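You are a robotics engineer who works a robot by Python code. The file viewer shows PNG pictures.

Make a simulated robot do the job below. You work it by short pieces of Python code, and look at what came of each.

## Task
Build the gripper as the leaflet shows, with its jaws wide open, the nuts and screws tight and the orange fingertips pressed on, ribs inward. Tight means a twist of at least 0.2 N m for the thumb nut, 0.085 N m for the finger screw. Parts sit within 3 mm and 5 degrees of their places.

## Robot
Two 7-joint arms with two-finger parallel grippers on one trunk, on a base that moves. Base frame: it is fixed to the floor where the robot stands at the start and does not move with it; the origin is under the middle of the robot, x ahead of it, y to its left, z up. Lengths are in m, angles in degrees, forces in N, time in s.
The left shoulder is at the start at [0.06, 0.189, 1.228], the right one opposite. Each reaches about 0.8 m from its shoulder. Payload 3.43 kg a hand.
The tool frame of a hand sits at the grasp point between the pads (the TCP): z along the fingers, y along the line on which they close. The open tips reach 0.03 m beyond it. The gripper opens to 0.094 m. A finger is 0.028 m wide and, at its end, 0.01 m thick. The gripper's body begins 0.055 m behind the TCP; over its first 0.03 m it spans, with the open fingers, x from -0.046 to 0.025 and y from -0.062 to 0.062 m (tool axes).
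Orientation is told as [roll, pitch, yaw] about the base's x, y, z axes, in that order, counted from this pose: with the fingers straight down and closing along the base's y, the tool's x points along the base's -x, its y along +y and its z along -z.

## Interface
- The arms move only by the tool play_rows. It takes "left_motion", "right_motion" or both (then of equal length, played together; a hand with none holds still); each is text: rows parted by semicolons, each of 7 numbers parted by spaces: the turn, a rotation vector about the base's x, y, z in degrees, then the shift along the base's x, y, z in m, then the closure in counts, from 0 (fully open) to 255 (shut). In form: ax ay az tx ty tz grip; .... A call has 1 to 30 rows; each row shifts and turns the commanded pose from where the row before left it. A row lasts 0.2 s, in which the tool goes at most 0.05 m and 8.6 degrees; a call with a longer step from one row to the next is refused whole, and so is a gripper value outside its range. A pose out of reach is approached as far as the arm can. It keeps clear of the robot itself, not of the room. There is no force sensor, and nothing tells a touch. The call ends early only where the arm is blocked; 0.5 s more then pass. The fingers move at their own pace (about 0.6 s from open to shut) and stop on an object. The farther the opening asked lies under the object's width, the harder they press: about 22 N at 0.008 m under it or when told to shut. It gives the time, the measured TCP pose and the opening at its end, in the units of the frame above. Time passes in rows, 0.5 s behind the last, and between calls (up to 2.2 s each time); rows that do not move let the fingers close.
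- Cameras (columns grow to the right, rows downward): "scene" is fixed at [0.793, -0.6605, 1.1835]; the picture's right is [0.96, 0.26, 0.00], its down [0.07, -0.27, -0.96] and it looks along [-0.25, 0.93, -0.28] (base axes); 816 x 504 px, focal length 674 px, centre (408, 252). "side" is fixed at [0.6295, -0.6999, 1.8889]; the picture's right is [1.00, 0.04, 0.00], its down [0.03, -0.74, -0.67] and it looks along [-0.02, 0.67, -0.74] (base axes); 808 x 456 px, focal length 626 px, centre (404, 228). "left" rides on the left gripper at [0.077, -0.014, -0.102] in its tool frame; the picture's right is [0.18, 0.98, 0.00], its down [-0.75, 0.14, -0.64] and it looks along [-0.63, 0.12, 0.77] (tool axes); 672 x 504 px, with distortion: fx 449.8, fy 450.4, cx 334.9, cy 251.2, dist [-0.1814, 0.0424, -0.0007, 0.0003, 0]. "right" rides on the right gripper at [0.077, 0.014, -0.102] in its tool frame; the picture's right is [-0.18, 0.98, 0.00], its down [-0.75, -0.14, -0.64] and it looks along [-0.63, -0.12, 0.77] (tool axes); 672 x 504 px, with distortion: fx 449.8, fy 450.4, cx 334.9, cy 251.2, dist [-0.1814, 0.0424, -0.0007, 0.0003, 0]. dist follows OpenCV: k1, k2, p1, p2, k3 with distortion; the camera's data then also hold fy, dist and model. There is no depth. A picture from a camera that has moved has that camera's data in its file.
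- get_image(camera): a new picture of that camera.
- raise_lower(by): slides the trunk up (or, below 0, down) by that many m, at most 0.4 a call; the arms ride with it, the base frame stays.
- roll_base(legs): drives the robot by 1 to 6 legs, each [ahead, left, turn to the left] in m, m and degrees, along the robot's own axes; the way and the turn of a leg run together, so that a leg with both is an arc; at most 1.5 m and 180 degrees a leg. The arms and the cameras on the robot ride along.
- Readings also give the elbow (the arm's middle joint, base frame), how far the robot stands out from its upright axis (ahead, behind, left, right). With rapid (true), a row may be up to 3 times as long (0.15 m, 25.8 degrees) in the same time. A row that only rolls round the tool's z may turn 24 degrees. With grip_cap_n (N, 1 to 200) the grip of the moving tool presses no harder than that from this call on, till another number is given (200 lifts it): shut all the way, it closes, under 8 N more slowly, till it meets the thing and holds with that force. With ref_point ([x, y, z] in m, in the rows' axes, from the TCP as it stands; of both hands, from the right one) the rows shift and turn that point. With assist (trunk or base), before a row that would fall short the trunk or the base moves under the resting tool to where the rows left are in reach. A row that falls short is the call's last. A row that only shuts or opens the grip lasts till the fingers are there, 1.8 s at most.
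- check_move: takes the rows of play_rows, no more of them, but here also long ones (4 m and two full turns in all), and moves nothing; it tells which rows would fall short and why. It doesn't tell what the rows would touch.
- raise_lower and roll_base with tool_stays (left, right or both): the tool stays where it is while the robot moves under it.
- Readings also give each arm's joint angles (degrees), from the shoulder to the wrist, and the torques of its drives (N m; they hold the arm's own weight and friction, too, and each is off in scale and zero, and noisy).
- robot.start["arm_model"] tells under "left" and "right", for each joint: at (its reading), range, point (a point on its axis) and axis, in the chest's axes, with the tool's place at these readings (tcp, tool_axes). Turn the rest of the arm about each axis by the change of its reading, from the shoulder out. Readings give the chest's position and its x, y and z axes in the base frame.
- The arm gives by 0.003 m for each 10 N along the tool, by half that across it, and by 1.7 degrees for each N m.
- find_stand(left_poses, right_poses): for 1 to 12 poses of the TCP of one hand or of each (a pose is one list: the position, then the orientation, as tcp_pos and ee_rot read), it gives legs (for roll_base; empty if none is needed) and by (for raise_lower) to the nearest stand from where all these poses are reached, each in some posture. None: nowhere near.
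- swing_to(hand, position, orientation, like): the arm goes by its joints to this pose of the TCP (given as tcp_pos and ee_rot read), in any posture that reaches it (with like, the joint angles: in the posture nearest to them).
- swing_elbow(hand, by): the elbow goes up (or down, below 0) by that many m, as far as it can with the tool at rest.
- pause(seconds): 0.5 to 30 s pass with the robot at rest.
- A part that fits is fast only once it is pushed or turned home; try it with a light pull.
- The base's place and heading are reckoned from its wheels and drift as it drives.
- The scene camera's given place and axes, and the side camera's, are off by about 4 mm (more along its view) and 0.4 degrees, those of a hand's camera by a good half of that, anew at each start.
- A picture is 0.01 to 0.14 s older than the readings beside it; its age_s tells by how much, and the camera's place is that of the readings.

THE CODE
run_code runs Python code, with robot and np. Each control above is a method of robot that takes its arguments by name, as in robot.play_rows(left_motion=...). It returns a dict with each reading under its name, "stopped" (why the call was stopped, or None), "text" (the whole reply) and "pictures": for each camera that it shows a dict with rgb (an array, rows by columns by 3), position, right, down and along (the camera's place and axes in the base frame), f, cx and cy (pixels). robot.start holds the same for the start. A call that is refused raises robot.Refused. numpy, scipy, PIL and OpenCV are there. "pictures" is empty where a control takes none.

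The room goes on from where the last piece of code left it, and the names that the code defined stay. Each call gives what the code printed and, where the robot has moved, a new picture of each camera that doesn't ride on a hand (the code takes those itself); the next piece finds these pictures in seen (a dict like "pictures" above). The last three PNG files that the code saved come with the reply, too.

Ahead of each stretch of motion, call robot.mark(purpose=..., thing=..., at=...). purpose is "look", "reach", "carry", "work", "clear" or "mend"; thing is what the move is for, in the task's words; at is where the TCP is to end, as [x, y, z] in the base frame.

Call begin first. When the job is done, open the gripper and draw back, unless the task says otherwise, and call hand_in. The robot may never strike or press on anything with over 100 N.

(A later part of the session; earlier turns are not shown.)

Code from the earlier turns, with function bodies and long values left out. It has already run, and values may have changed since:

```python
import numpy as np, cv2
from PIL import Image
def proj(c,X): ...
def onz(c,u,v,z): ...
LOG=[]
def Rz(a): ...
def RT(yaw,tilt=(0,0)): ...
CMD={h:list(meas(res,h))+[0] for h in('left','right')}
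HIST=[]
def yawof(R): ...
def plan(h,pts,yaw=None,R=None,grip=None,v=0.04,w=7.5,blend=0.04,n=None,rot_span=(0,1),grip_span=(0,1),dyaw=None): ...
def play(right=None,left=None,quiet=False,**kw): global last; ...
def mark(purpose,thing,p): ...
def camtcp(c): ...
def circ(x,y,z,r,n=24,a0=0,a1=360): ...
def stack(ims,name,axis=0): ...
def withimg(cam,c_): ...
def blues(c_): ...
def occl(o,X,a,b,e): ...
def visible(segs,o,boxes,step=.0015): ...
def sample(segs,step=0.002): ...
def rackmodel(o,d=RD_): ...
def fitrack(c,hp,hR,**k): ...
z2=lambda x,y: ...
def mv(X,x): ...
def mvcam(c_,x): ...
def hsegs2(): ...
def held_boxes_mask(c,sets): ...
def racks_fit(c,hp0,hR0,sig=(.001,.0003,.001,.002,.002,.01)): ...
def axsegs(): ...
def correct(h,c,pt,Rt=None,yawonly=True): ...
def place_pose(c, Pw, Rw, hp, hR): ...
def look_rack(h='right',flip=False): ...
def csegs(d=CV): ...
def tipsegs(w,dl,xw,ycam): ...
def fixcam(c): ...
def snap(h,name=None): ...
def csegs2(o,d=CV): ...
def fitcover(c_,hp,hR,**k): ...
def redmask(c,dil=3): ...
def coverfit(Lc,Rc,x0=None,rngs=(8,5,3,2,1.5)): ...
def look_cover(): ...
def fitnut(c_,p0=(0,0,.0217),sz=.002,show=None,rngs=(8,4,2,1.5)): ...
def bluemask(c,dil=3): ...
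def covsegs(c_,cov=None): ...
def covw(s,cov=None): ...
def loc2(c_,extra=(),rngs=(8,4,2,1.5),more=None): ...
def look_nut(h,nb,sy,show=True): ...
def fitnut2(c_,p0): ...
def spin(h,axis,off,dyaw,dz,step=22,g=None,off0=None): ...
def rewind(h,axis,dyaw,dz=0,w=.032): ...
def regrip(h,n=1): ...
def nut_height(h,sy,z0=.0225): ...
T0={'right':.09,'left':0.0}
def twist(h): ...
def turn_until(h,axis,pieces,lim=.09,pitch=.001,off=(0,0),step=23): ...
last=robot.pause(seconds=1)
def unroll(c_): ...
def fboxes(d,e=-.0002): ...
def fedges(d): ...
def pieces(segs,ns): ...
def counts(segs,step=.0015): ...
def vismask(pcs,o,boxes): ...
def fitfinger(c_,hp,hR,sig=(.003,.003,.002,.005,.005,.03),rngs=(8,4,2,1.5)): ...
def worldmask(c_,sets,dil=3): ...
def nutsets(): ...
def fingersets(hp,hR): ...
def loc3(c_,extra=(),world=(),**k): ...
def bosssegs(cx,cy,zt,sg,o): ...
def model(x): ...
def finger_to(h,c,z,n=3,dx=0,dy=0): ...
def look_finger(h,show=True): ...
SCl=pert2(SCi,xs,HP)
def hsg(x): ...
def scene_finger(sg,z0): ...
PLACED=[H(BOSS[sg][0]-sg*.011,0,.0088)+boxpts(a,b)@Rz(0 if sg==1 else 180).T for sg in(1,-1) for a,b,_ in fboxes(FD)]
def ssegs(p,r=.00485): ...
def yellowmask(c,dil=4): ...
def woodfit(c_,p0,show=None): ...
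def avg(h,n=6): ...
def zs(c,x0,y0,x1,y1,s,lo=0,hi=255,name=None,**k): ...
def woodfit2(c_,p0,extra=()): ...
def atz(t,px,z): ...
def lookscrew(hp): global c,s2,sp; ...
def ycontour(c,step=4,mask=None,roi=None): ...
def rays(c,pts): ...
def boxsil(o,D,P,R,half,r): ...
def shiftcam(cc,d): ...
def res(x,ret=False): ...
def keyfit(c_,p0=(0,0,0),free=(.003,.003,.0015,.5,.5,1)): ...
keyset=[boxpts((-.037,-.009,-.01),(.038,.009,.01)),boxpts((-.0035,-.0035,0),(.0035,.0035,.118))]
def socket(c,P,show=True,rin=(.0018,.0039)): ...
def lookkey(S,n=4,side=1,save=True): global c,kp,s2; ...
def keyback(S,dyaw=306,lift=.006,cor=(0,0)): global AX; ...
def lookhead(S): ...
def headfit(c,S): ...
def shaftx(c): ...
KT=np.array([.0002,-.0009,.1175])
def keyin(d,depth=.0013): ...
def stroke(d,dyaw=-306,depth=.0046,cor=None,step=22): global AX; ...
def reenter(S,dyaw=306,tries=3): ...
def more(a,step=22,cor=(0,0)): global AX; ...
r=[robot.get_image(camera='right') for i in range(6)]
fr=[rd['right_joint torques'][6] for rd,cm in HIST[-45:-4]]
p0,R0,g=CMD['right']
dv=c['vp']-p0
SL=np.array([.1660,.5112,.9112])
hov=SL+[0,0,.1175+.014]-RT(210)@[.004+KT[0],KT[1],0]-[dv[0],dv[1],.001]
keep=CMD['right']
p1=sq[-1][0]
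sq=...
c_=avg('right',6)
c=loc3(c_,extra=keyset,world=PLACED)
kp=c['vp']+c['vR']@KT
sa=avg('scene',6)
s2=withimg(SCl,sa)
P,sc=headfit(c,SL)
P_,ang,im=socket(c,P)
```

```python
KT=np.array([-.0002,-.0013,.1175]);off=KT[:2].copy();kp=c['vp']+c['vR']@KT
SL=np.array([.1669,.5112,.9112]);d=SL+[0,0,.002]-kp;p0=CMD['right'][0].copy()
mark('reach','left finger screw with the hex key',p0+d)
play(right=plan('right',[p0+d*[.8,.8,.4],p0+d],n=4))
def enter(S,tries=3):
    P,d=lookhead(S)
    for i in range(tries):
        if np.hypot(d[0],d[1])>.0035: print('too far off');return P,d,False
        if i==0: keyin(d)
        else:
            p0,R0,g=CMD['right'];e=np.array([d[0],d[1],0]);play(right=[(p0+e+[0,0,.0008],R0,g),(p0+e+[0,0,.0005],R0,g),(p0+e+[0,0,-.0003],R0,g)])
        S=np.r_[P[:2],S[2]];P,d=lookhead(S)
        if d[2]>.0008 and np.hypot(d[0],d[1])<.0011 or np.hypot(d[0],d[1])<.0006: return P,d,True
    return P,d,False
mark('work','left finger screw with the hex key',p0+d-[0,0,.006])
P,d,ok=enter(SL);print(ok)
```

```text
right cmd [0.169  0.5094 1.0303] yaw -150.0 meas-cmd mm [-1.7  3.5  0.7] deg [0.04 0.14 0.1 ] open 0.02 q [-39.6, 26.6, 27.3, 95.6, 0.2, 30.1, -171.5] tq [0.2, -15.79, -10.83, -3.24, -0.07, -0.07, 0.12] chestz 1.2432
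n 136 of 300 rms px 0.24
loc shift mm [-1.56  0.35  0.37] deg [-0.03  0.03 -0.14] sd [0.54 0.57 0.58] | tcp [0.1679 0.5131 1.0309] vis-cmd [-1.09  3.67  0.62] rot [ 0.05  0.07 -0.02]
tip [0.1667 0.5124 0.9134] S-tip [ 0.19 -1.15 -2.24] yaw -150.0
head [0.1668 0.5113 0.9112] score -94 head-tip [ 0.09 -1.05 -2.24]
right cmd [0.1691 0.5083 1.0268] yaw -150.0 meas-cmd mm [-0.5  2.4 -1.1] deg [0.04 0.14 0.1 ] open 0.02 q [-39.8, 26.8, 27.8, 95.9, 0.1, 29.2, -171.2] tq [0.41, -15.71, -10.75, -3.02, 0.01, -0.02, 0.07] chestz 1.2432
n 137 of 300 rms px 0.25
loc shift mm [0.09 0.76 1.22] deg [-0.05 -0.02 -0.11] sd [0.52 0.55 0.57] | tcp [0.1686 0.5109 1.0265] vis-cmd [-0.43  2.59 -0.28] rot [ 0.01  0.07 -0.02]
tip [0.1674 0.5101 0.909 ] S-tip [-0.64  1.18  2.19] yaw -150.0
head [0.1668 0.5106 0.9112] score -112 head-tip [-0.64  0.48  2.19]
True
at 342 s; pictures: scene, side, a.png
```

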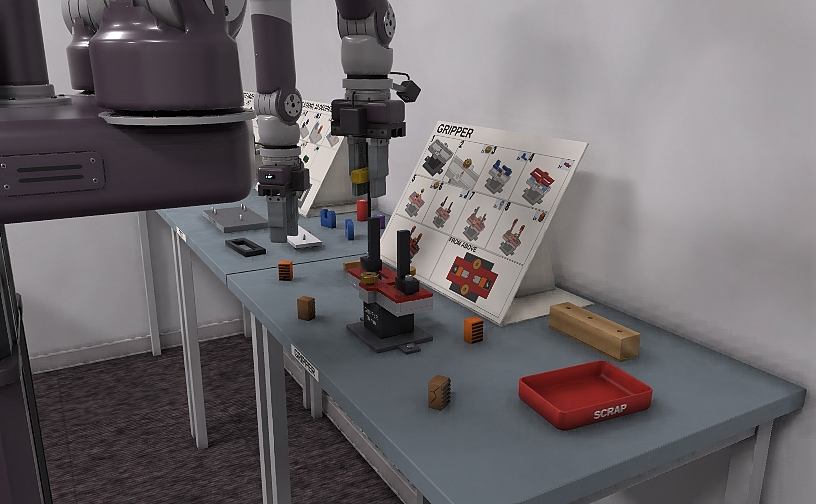

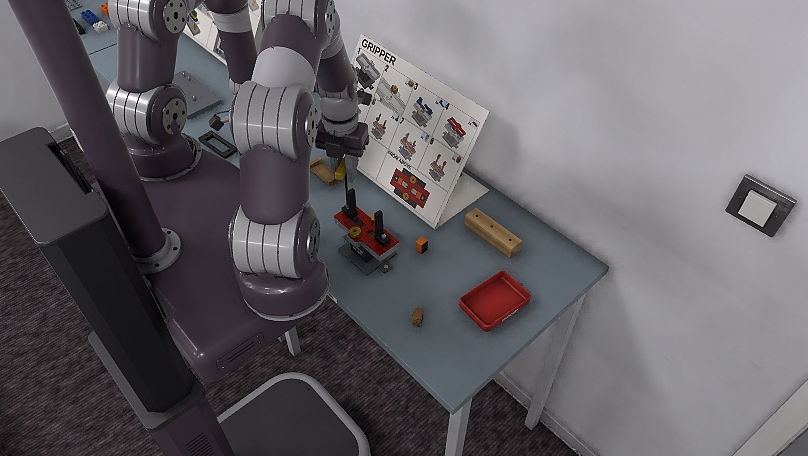

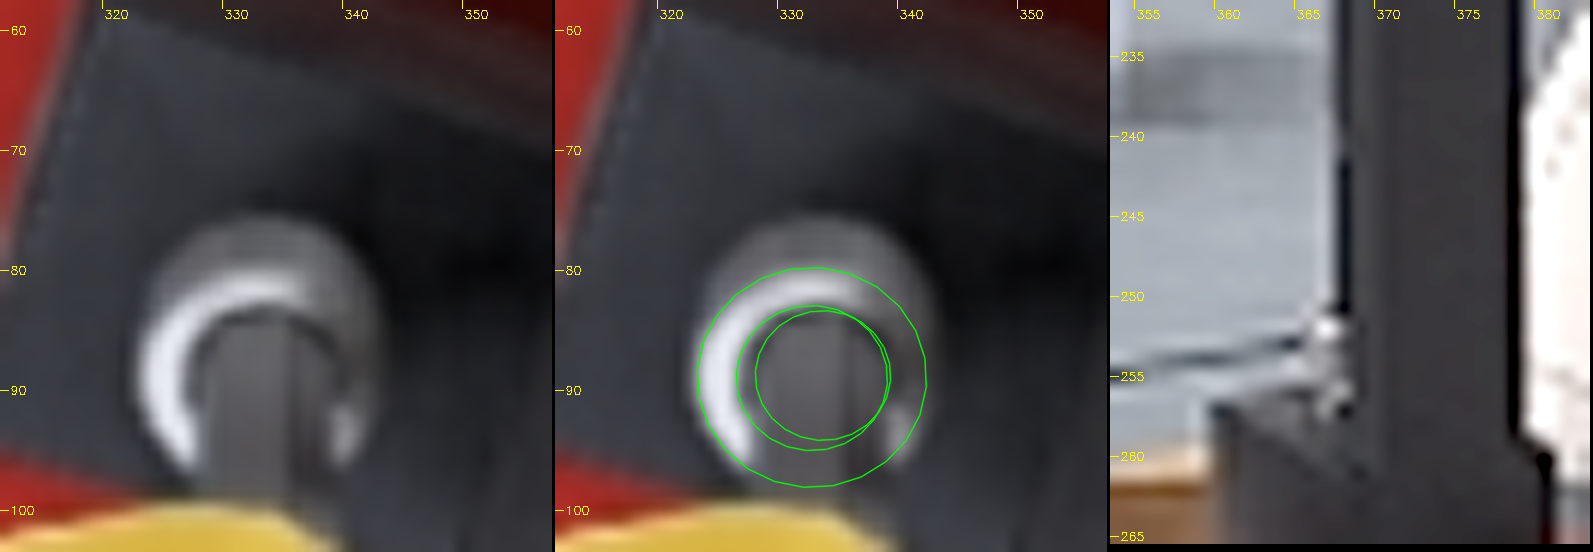

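```python
NOM=np.array([.1660,.5110])
def corr(): return np.clip(NOM-kp[:2],-.0012,.0012)
stroke(d,dyaw=-332,cor=corr());SL=np.r_[NOM,.9112-.0009]
P,d=lookhead(SL);first=Image.open('a.png').copy();first.save('c.png')
if d[2]>.0028 and twist('right')<.08:
    SL=P.copy();P,d,ok=reenter(SL)
    if ok:
        stroke(d,cor=corr());SL=np.r_[NOM,SL[2]-.00083];P,d=lookhead(SL)
```

```text
right cmd [0.1673 0.5096 1.0235] yaw -122.0 meas-cmd mm [-1.6  2.6 -0.8] deg [-0.08  0.05  0.  ] open 0.02 q [-39.9, 27.2, 28.5, 94.5, 0.1, 29.8, 161.1] tq [-0.48, -13.35, -9.94, -2.89, 0.01, 0.08, 0.12] chestz 1.2432
twist 0.03
n 99 of 300 rms px 0.13
loc shift mm [-0.38  0.92  1.27] deg [ 0.04 -0.03 -0.05] sd [0.46 0.57 0.74] | tcp [0.1666 0.5118 1.0236] vis-cmd [-0.71  2.21  0.19] rot [-0.11 -0.16 -0.13]
tip [0.1665 0.5104 0.9061] S-tip [-0.45  0.6   4.15] yaw -122.1
head [0.1658 0.5107 0.9103] score -81 head-tip [-0.65  0.3   4.15]
right cmd [0.1681 0.5087 1.03  ] yaw -176.0 meas-cmd mm [-0.9  3.6 -1.2] deg [-0.09 -0.11 -0.2 ] open 0.02 q [-39.7, 26.7, 29.1, 94.3, 0.0, 30.0, -144.8] tq [0.54, -15.47, -10.94, -3.33, -0.09, -0.03, 0.13] chestz 1.25
n 121 of 300 rms px 0.33
loc shift mm [-0.32  0.69  1.5 ] deg [-0.01 -0.05 -0.18] sd [0.57 0.56 0.52] | tcp [0.1685 0.5114 1.0292] vis-cmd [ 0.35  2.68 -0.78] rot [-0.21 -0.12 -0.41]
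tip [0.1674 0.5107 0.9117] S-tip [-1.61  0.04 -1.37] yaw -176.4
head [0.1658 0.5107 0.9103] score -107 head-tip [-1.61  0.04 -1.37]
right cmd [0.1665 0.5087 1.0273] yaw -176.0 meas-cmd mm [-0.3  1.7 -2.2] deg [-0.11  0.09  0.2 ] open 0.02 q [-39.9, 27.1, 29.4, 94.1, 0.2, 29.2, -145.3] tq [0.92, -15.93, -11.01, -3.35, -0.04, -0.05, 0.09] chestz 1.25
n 120 of 300 rms px 0.31
loc shift mm [0.21 0.13 0.95] deg [-0.04 -0.05 -0.24] sd [0.55 0.55 0.52] | tcp [0.1667 0.511  1.0254] vis-cmd [ 0.24  2.29 -1.85] rot [-0.24  0.01  0.02]
tip [0.1654 0.5102 0.9079] S-tip [0.37 0.46 2.36] yaw -176.0
head [0.1657 0.5106 0.9103] score -107 head-tip [0.27 0.36 2.36]
right cmd [0.1663 0.5104 1.0242] yaw -122.0 meas-cmd mm [-0.2  2.  -1.4] deg [0.07 0.31 0.1 ] open 0.02 q [-39.7, 26.9, 30.3, 93.5, 0.5, 28.9, 160.3] tq [0.1, -16.28, -11.26, -3.53, -0.19, -0.14, 0.11] chestz 1.25
twist 0.02
n 98 of 300 rms px 0.11
loc shift mm [-0.97 -0.45  1.45] deg [ 0.03 -0.01  0.06] sd [0.45 0.57 0.72] | tcp [0.167  0.5127 1.0241] vis-cmd [ 0.7   2.26 -0.13] rot [0.03 0.18 0.18]
tip [0.1661 0.5115 0.9066] S-tip [-0.13 -0.52  2.91] yaw -121.8
head [0.1654 0.5117 0.9095] score -95 head-tip [-0.73  0.18  2.91]
at 355 s; pictures: scene, side, c.png, a.png
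```

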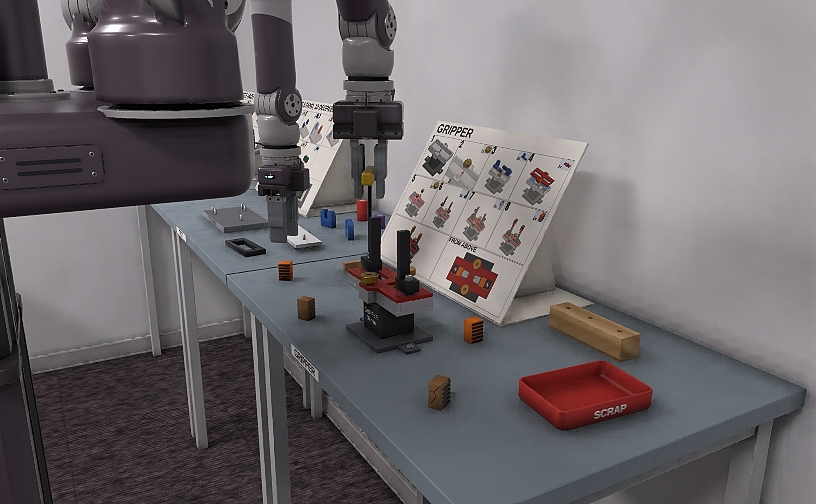

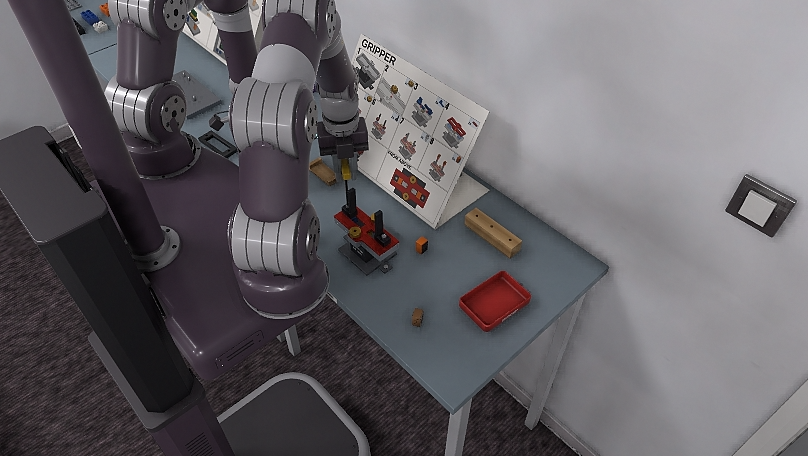

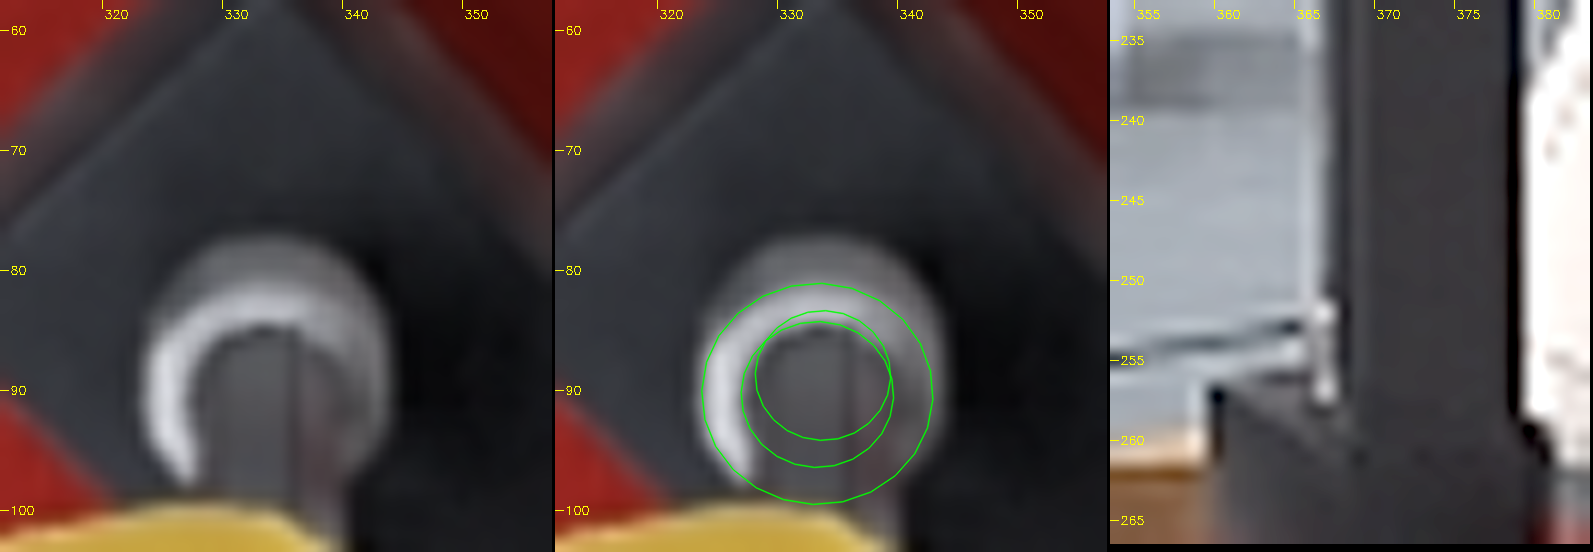

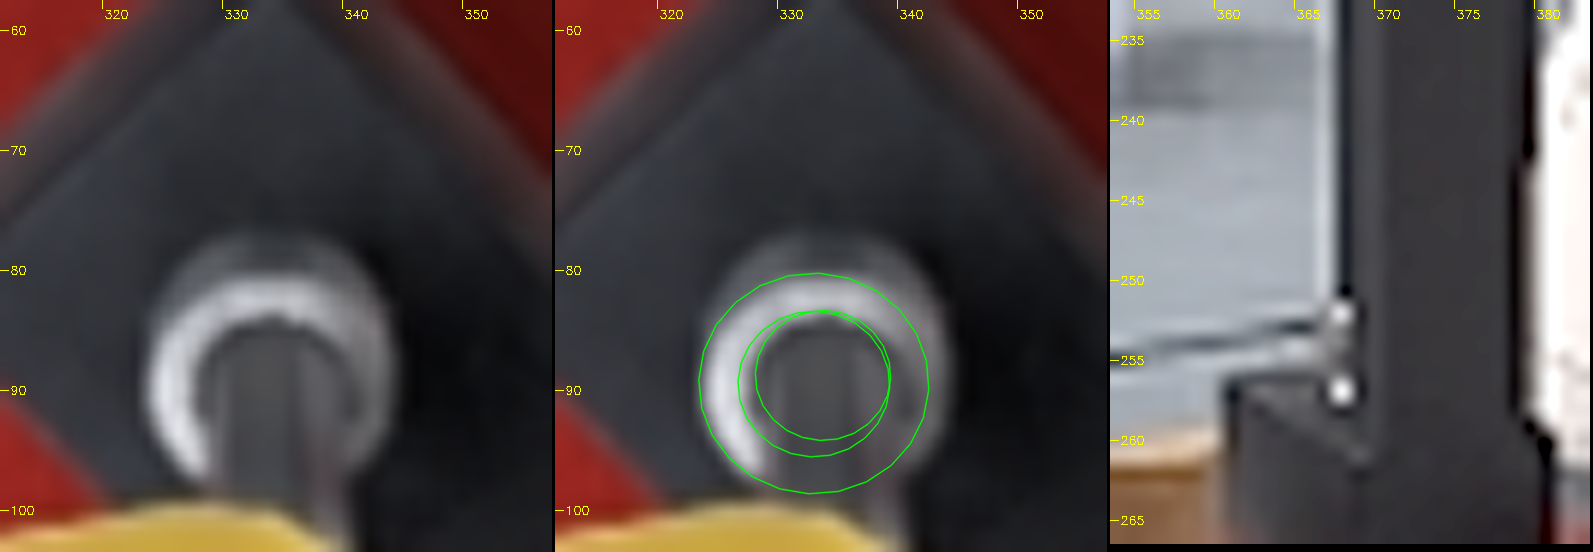

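```python
SL=np.r_[NOM,SL[2]];P,d,ok=reenter(SL)
if ok:
    stroke(d,cor=corr(),depth=.005);SL=np.r_[NOM,SL[2]-.00083];P,d=lookhead(SL)
```

```text
right cmd [0.1671 0.5095 1.0307] yaw -176.0 meas-cmd mm [0.7 1.8 0.1] deg [-0.19 -0.11  0.1 ] open 0.02 q [-39.7, 25.9, 30.3, 93.4, 0.0, 30.4, -145.1] tq [0.27, -14.78, -11.34, -3.9, -0.12, 0.01, 0.11] chestz 1.25
n 119 of 300 rms px 0.33
loc shift mm [0.43 0.02 0.5 ] deg [-0.03 -0.08 -0.25] sd [0.56 0.56 0.52] | tcp [0.1679 0.5119 1.0299] vis-cmd [ 0.85  2.38 -0.79] rot [-0.19 -0.16 -0.18]
tip [0.167  0.5112 0.9124] S-tip [-0.97 -0.21 -2.93] yaw -176.2
head [0.166  0.5112 0.9095] score -100 head-tip [-0.97 -0.01 -2.93]
right cmd [0.1661 0.5095 1.0265] yaw -176.0 meas-cmd mm [ 1.1  1.6 -1.4] deg [-0.19 -0.11  0.  ] open 0.02 q [-40.0, 26.4, 30.6, 93.2, -0.1, 29.8, -144.7] tq [0.59, -15.38, -10.93, -3.63, -0.05, -0.07, 0.08] chestz 1.25
n 118 of 300 rms px 0.32
loc shift mm [0.59 1.55 0.66] deg [-0.03 -0.06 -0.26] sd [0.55 0.55 0.53] | tcp [0.1671 0.5109 1.0256] vis-cmd [ 1.01  1.4  -0.89] rot [-0.26 -0.14 -0.28]
tip [0.1661 0.5101 0.9081] S-tip [-0.11  1.13  1.4 ] yaw -176.3
head [0.166  0.5111 0.9095] score -94 head-tip [-0.11  1.03  1.4 ]
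right cmd [0.1652 0.5113 1.022 ] yaw -122.0 meas-cmd mm [-1.1  1.5 -1.2] deg [-0.14 -0.03 -0.1 ] open 0.02 q [-39.8, 27.3, 30.8, 92.3, 0.2, 29.7, 160.9] tq [0.32, -14.64, -10.68, -3.62, 0.06, -0.31, 0.07] chestz 1.2486
twist -0.02
n 99 of 300 rms px 0.13
loc shift mm [-1.16  0.47  1.42] deg [ 0.03 -0.02  0.11] sd [0.44 0.56 0.71] | tcp [0.1659 0.5134 1.0224] vis-cmd [0.64 2.1  0.39] rot [-0.27 -0.12  0.05]
tip [0.1656 0.5117 0.9049] S-tip [ 0.41 -0.67  3.73] yaw -121.9
head [0.1651 0.5118 0.9086] score -79 head-tip [-0.49  0.13  3.73]
at 364 s; pictures: scene, side, a.png
```

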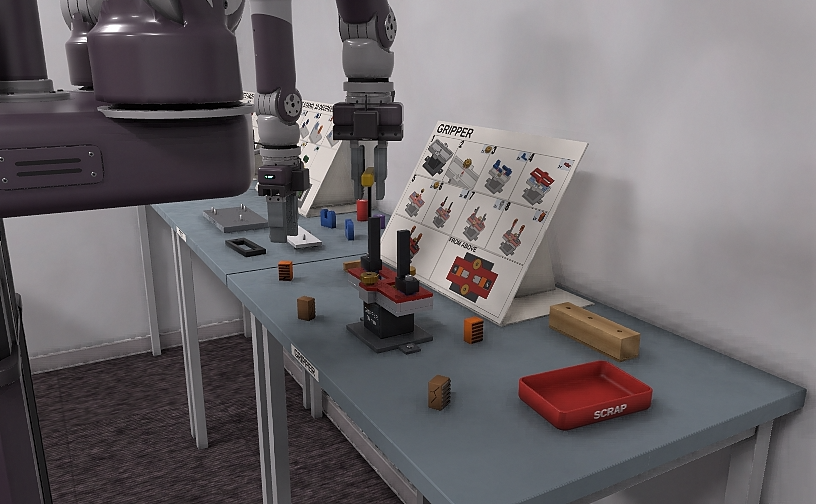

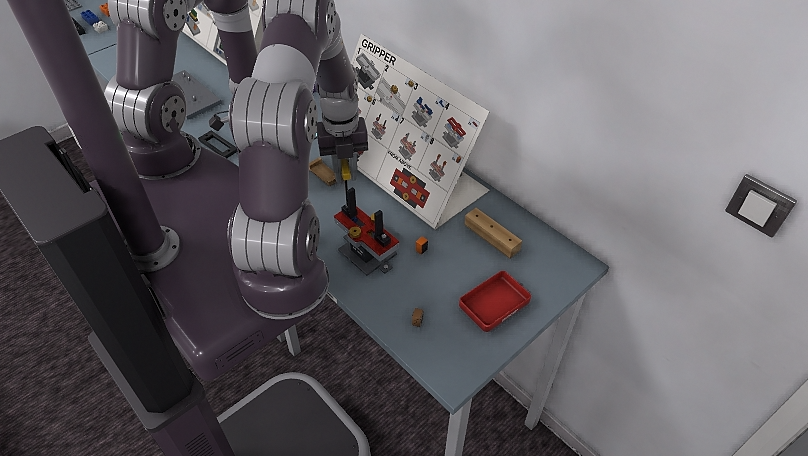

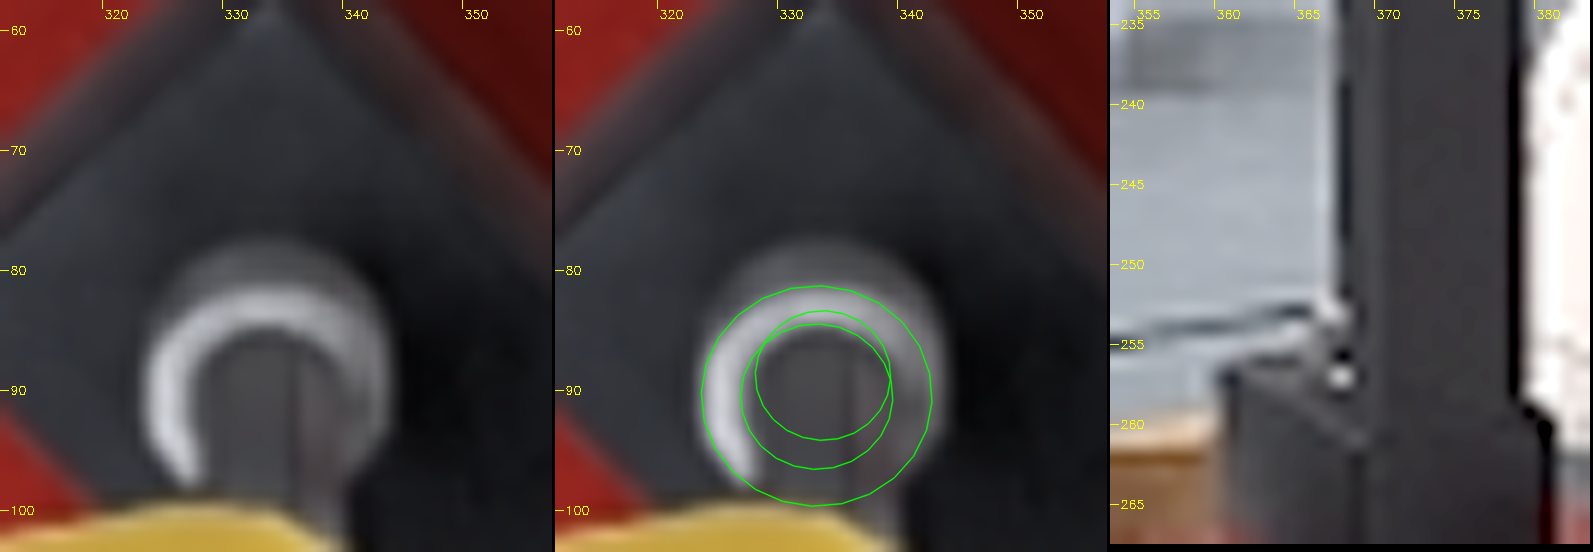

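```python
T0['right']=.106
SL=np.r_[NOM,SL[2]];P,d,ok=reenter(SL)
if ok:
    stroke(d,dyaw=-230,cor=corr(),depth=.005);tw=twist('right')
    if tw<.06: tw=more(76)
    SL=np.r_[NOM,SL[2]-.00083];P,d=lookhead(SL)
```

```text
right cmd [0.166  0.5104 1.0285] yaw -176.0 meas-cmd mm [-1.5  1.4 -1.8] deg [ 0.02 -0.3   0.1 ] open 0.02 q [-40.0, 26.3, 31.0, 92.5, -0.4, 30.3, -144.6] tq [0.56, -15.55, -11.24, -3.68, -0.02, -0.01, 0.13] chestz 1.2497
n 137 of 300 rms px 0.34
loc shift mm [1.01 0.37 0.22] deg [-0.05 -0.02 -0.19] sd [0.55 0.56 0.53] | tcp [0.1659 0.5123 1.0272] vis-cmd [-0.1   1.83 -1.36] rot [-0.11 -0.28 -0.  ]
tip [0.1652 0.5117 0.9097] S-tip [ 0.81 -0.74 -1.01] yaw -176.0
head [0.1654 0.511  0.9086] score -102 head-tip [ 0.21 -0.74 -1.01]
right cmd [0.1662 0.5097 1.0262] yaw -176.0 meas-cmd mm [-0.2  4.4 -1.2] deg [ 0.12 -0.29 -0.1 ] open 0.02 q [-40.0, 26.5, 31.1, 92.4, -0.3, 30.1, -144.4] tq [0.47, -15.93, -11.05, -3.18, -0.09, -0.09, 0.13] chestz 1.2497
n 134 of 300 rms px 0.32
loc shift mm [-0.18  1.43  0.88] deg [-0.03  0.01 -0.15] sd [0.55 0.54 0.53] | tcp [0.166  0.5122 1.0251] vis-cmd [-0.2   2.5  -1.11] rot [-0.14 -0.3  -0.26]
tip [0.1653 0.5116 0.9076] S-tip [ 0.08 -0.6   1.05] yaw -176.3
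head [0.1654 0.5108 0.9086] score -99 head-tip [ 0.08 -0.8   1.05]
right cmd [0.1646 0.5096 1.0216] yaw -46.0 meas-cmd mm [-1.   2.  -1.3] deg [ 0.07 -0.07  0.2 ] open 0.02 q [-40.3, 26.8, 31.6, 92.1, -0.3, 29.4, 85.6] tq [0.22, -14.33, -9.9, -3.08, 0.14, -0.31, 0.13] chestz 1.2497
twist 0.02
yaw -122 twist 0.01 lag 0.00 open 0.0200 [0.13, -12.31, -9.31, -2.78, -0.14, -0.11, 0.12]
n 100 of 300 rms px 0.13
loc shift mm [-0.99 -0.03  1.4 ] deg [ 0.03 -0.01 -0.  ] sd [0.44 0.56 0.71] | tcp [0.1664 0.5123 1.0214] vis-cmd [ 0.27  2.27 -0.04] rot [-0.22  0.06  0.02]
tip [0.1658 0.5106 0.9039] S-tip [0.24 0.39 3.94] yaw -122.0
head [0.1653 0.5109 0.9078] score -86 head-tip [-0.46  0.29  3.94]
at 373 s; pictures: scene, side, a.png
```

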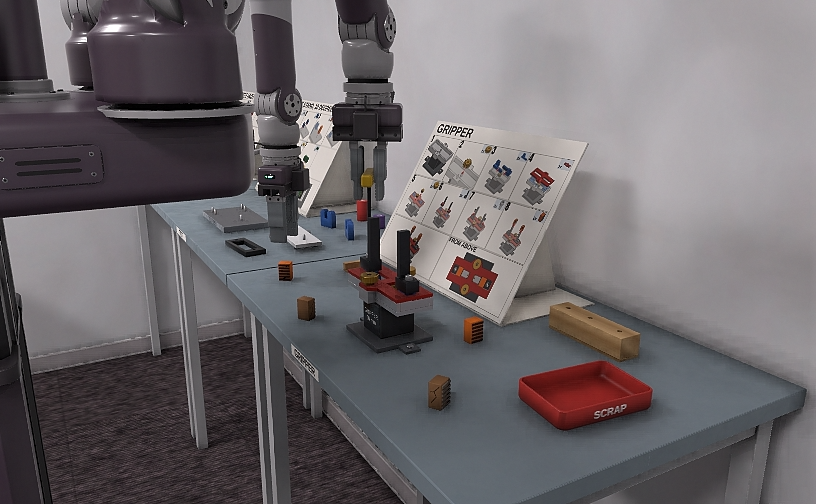

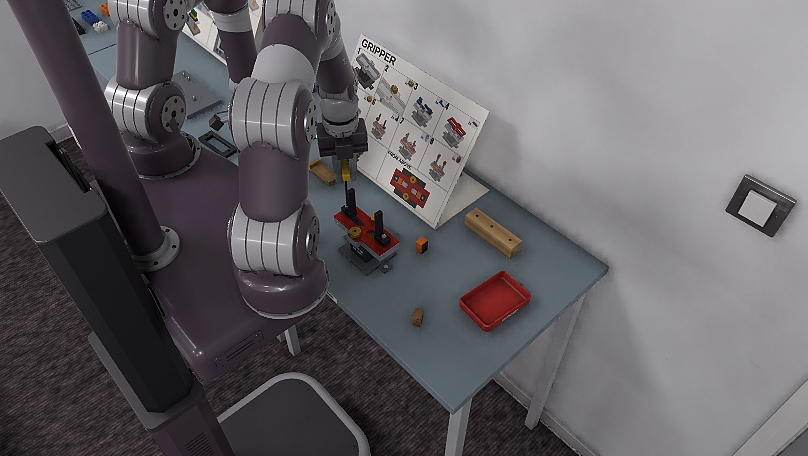

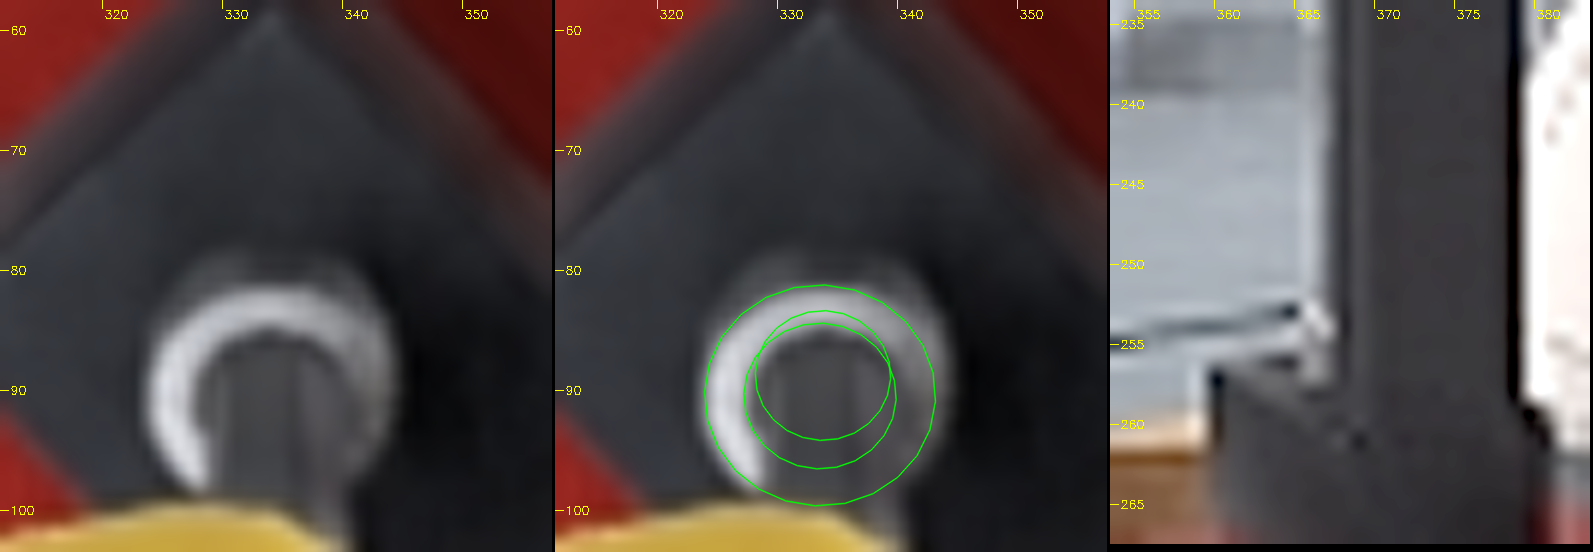

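```python
NOM=np.array([.1657,.5110])
SL=np.r_[NOM,SL[2]];P,d,ok=reenter(SL)
if ok:
    stroke(d,dyaw=-80,cor=corr(),depth=.005);tw=twist('right');done=80
    for a in(55,50,40,35,30,22):
        if tw>.055: break
        tw=more(a,step=19);done+=a
    SL=np.r_[NOM,SL[2]-done/360e3];P,d=lookhead(SL)
```

```text
right cmd [0.1669 0.5091 1.0279] yaw -176.0 meas-cmd mm [-2.1  1.7 -1.8] deg [0.19 0.11 0.1 ] open 0.02 q [-40.0, 25.7, 31.6, 92.9, 0.0, 29.5, -144.9] tq [0.6, -14.71, -11.43, -3.75, -0.04, 0.01, 0.09] chestz 1.2497
n 116 of 300 rms px 0.31
loc shift mm [0.37 0.02 0.05] deg [-0.07 -0.02 -0.25] sd [0.55 0.55 0.53] | tcp [0.1668 0.5103 1.0259] vis-cmd [-0.05  1.24 -1.96] rot [ 0.1   0.1  -0.16]
tip [0.1653 0.5102 0.9084] S-tip [ 0.36  0.76 -0.63] yaw -176.2
head [0.1657 0.5103 0.9078] score -91 head-tip [ 0.36  0.06 -0.63]
right cmd [0.1672 0.5091 1.026 ] yaw -176.0 meas-cmd mm [-0.4  2.  -3.6] deg [0.09 0.11 0.1 ] open 0.02 q [-39.9, 25.9, 31.8, 92.9, 0.1, 29.0, -145.0] tq [1.05, -15.37, -10.58, -3.08, -0.06, -0.01, 0.09] chestz 1.2497
n 124 of 300 rms px 0.31
loc shift mm [ 1.49 -0.05  1.09] deg [-0.04 -0.05 -0.16] sd [0.54 0.54 0.51] | tcp [0.1675 0.5101 1.0235] vis-cmd [ 0.3   0.91 -2.51] rot [ 0.08  0.17 -0.13]
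tip [0.1659 0.5099 0.906 ] S-tip [-0.22  0.36  1.85] yaw -176.1
head [0.1658 0.5106 0.9078] score -108 head-tip [-0.12  0.66  1.85]
right cmd [0.1663 0.5087 1.0226] yaw 104.0 meas-cmd mm [-0.6  3.  -3.1] deg [-0.05 -0.22  0.2 ] open 0.02 q [-40.1, 26.7, 31.9, 92.1, -0.3, 29.5, -64.7] tq [0.4, -15.83, -11.01, -3.24, -0.02, -0.1, 0.08] chestz 1.2497
twist -0.03
yaw 49 twist -0.04 lag 0.30 open 0.0200 [1.07, -13.65, -10.63, -3.57, 0.01, -0.16, 0.07]
yaw -1 twist -0.01 lag 0.20 open 0.0200 [0.62, -14.86, -10.97, -3.46, 0.09, 0.03, 0.1]
yaw -41 twist 0.02 lag 0.10 open 0.0200 [1.08, -14.99, -11.45, -3.63, 0.01, -0.01, 0.13]
yaw -76 twist 0.11 lag 0.20 open 0.0200 [-0.19, -15.44, -11.75, -4.1, 0.04, -0.26, 0.22]
n 59 of 300 rms px 0.24
loc shift mm [-0.45 -0.6   2.14] deg [ 0.01  0.01 -0.03] sd [0.58 0.55 0.89] | tcp [0.1652 0.5123 1.0206] vis-cmd [-0.08  1.16 -1.48] rot [-0.08 -0.05  0.07]
tip [0.1658 0.5109 0.9031] S-tip [-0.07  0.09  3.97] yaw -75.9
head [0.1659 0.5113 0.9071] score -85 head-tip [0.13 0.39 3.97]
at 384 s; pictures: scene, side, a.png
```

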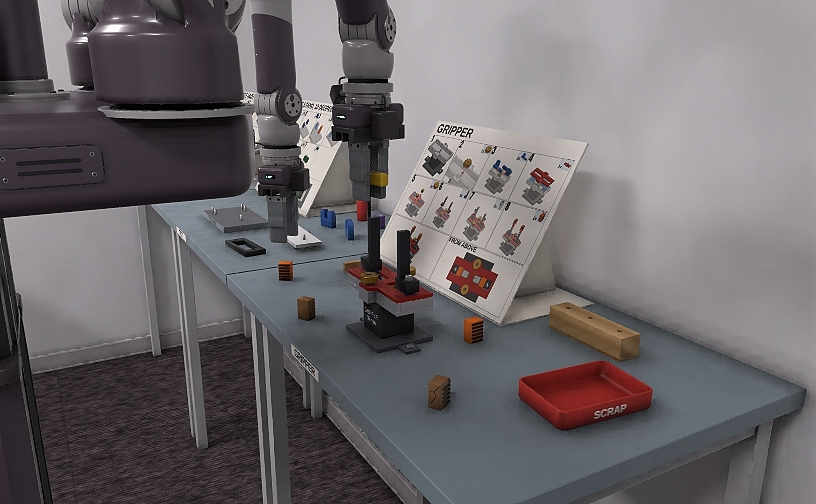

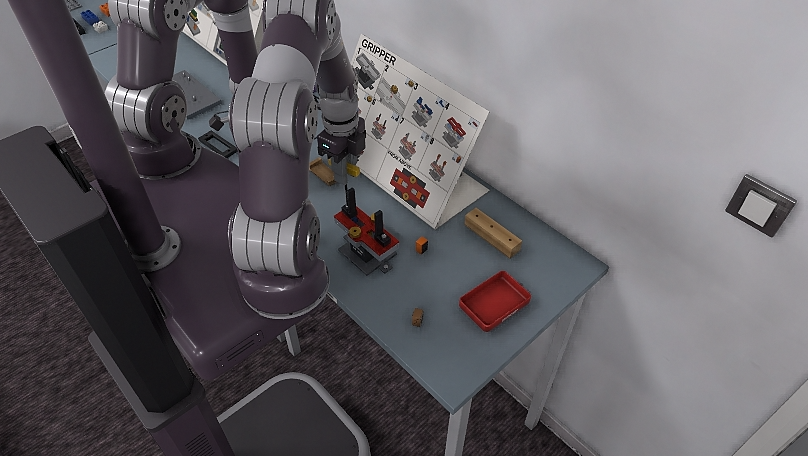

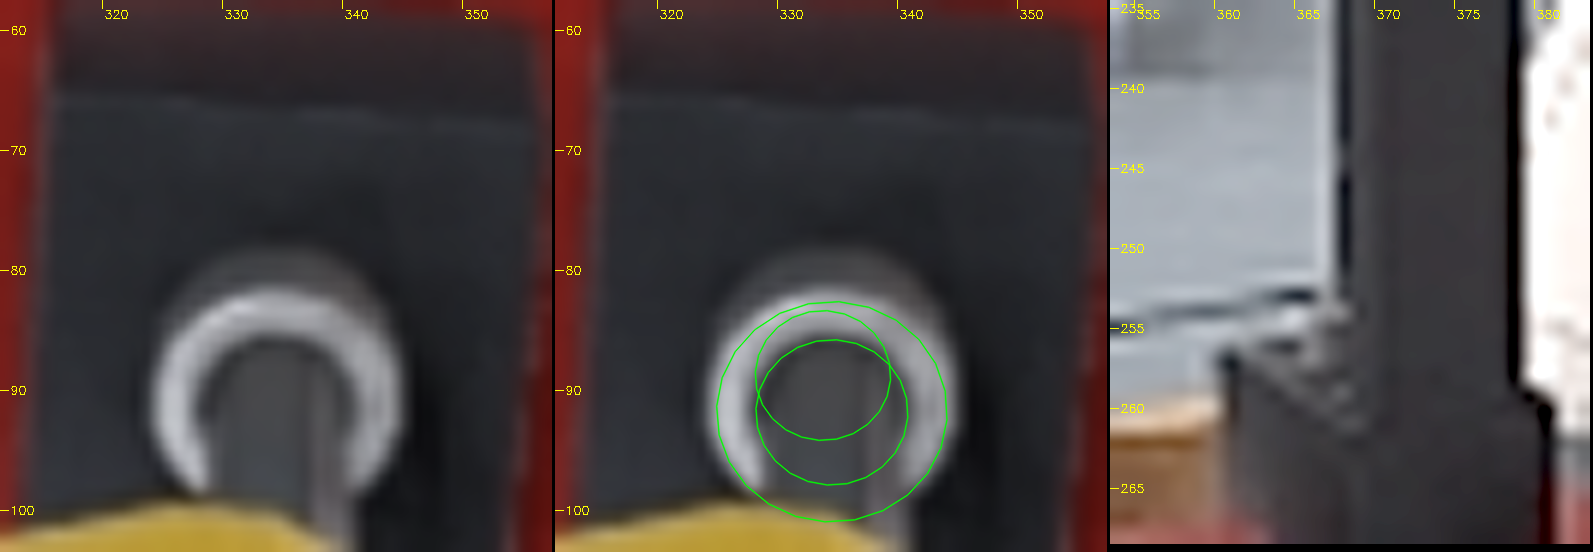

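```python
tws=[more(8,step=4,cor=(-.0003,0)),more(7,step=4,cor=(-.0002,0))]
P,d=lookhead(SL)
```

```text
yaw -84 twist 0.07 lag 0.40 open 0.0200 [0.78, -15.55, -12.41, -4.7, 0.13, -0.31, 0.18]
yaw -91 twist 0.11 lag 0.30 open 0.0200 [0.15, -16.27, -12.68, -4.79, -0.02, -0.55, 0.22]
n 59 of 300 rms px 0.20
loc shift mm [-0.67 -0.23  0.88] deg [ 0.02  0.01 -0.08] sd [0.58 0.55 0.93] | tcp [0.1655 0.5125 1.0204] vis-cmd [ 0.41  1.29 -1.64] rot [-0.07  0.    0.21]
tip [0.1657 0.5111 0.9029] S-tip [ 0.05 -0.06  4.17] yaw -90.8
head [0.1655 0.5114 0.9071] score -89 head-tip [-0.15  0.34  4.17]
at 386 s; pictures: scene, side, a.png
```

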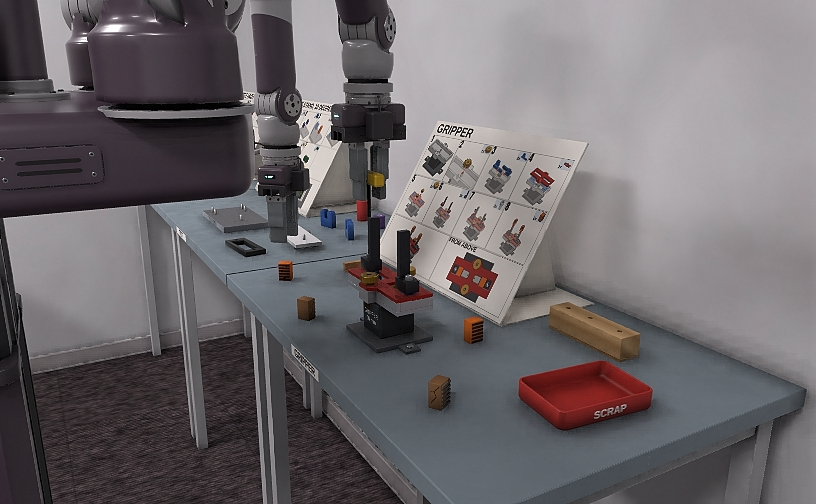

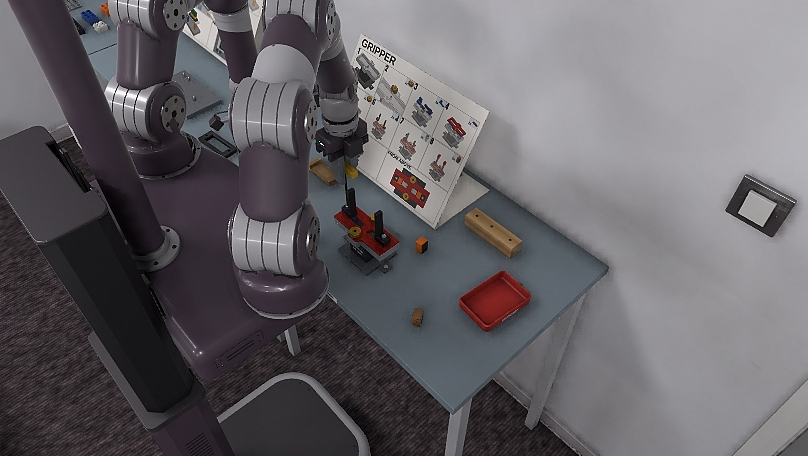

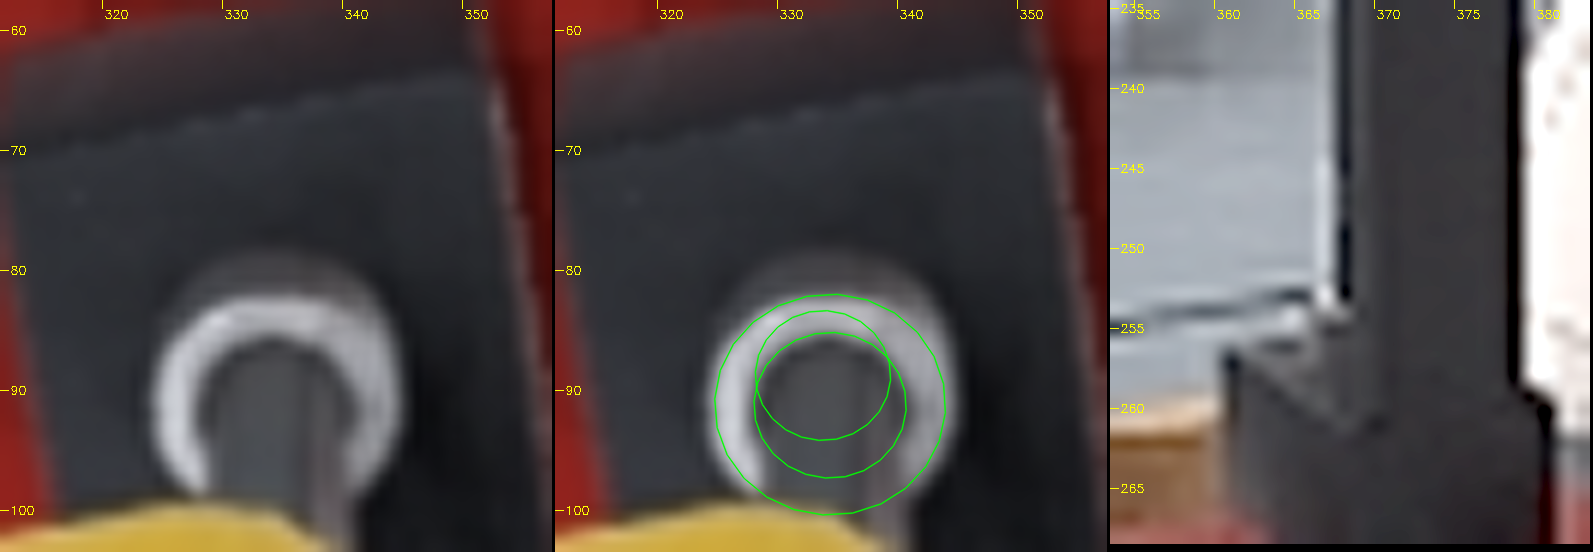

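```python
tws+=[more(7,step=4)]
if tws[-1]<.19: tws+=[more(6,step=4)]
print(tws)
```

```text
yaw -98 twist 0.15 lag 0.40 open 0.0200 [0.73, -16.28, -11.96, -4.37, -0.09, -0.49, 0.26]
yaw -104 twist 0.13 lag 0.20 open 0.0200 [0.13, -15.98, -11.16, -3.63, 0.19, -0.28, 0.24]
[0.074, 0.114, 0.15400000000000003, 0.134]
at 388 s; pictures: scene, side
```

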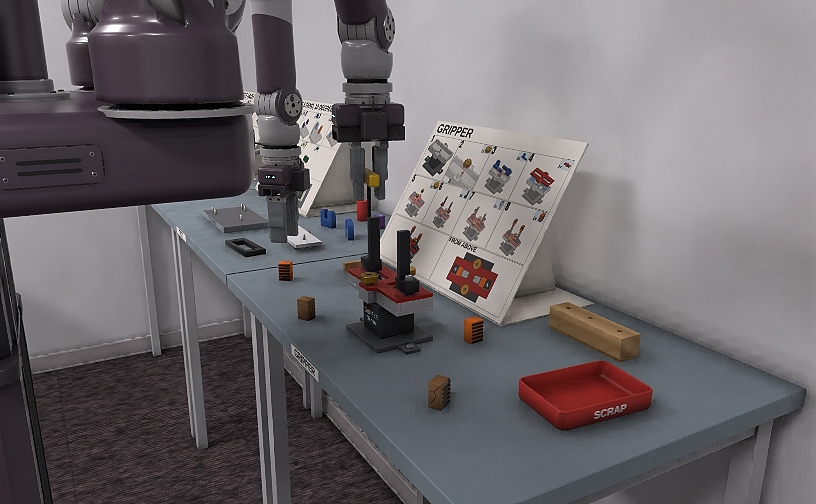

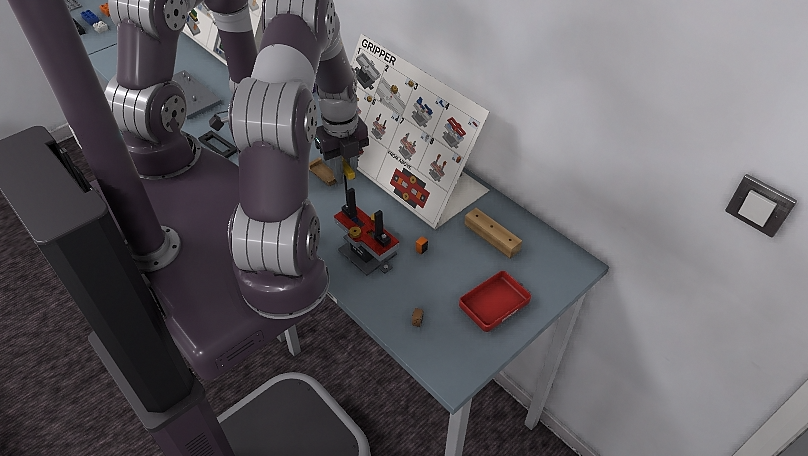

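```python
cl=avg('left',6);Image.fromarray(cl['rgb']).save('b.png')
sa=avg('scene',6);s2=withimg(SCl,sa);s2['rgbf']=sa['rgbf']
print(camtcp(cl)[0],yawof(camtcp(cl)[1]),cl['open'])
stack([zs(cl,280,60,400,190,6,grid=10),zs(s2,455,305,495,350,16,grid=5,gamma=.7),zs(s2,270,250,300,288,16,grid=5,gamma=.7)],'a.png',1)
# leaflet pictures seen by the hand cameras
cand=[]
for i,cc in enumerate(LOG):
    if cc.get('hand') in('left','right'):
        for nm,Pq in(('step8',onz(s2,512,238,.93) if 0 else np.array([.225,.745,.93])),):
            z=(Pq-cc['position'])@cc['along']
            if z>.05:
                q=proj(cc,Pq[None])[0]
                if 20<q[0]<650 and 20<q[1]<310 and np.linalg.norm(Pq-cc['position'])<z*1.35: cand.append((round(z,2),i,q.round()))
print(sorted(cand,key=lambda x:x[0])[:10])
zs(s2,440,200,545,310,9,name='c.png')
```

```text
[-0.0948  0.4703  0.906 ] -41.98522673106737 0.0405
[]
at 388 s; pictures: b.png, a.png, c.png
```

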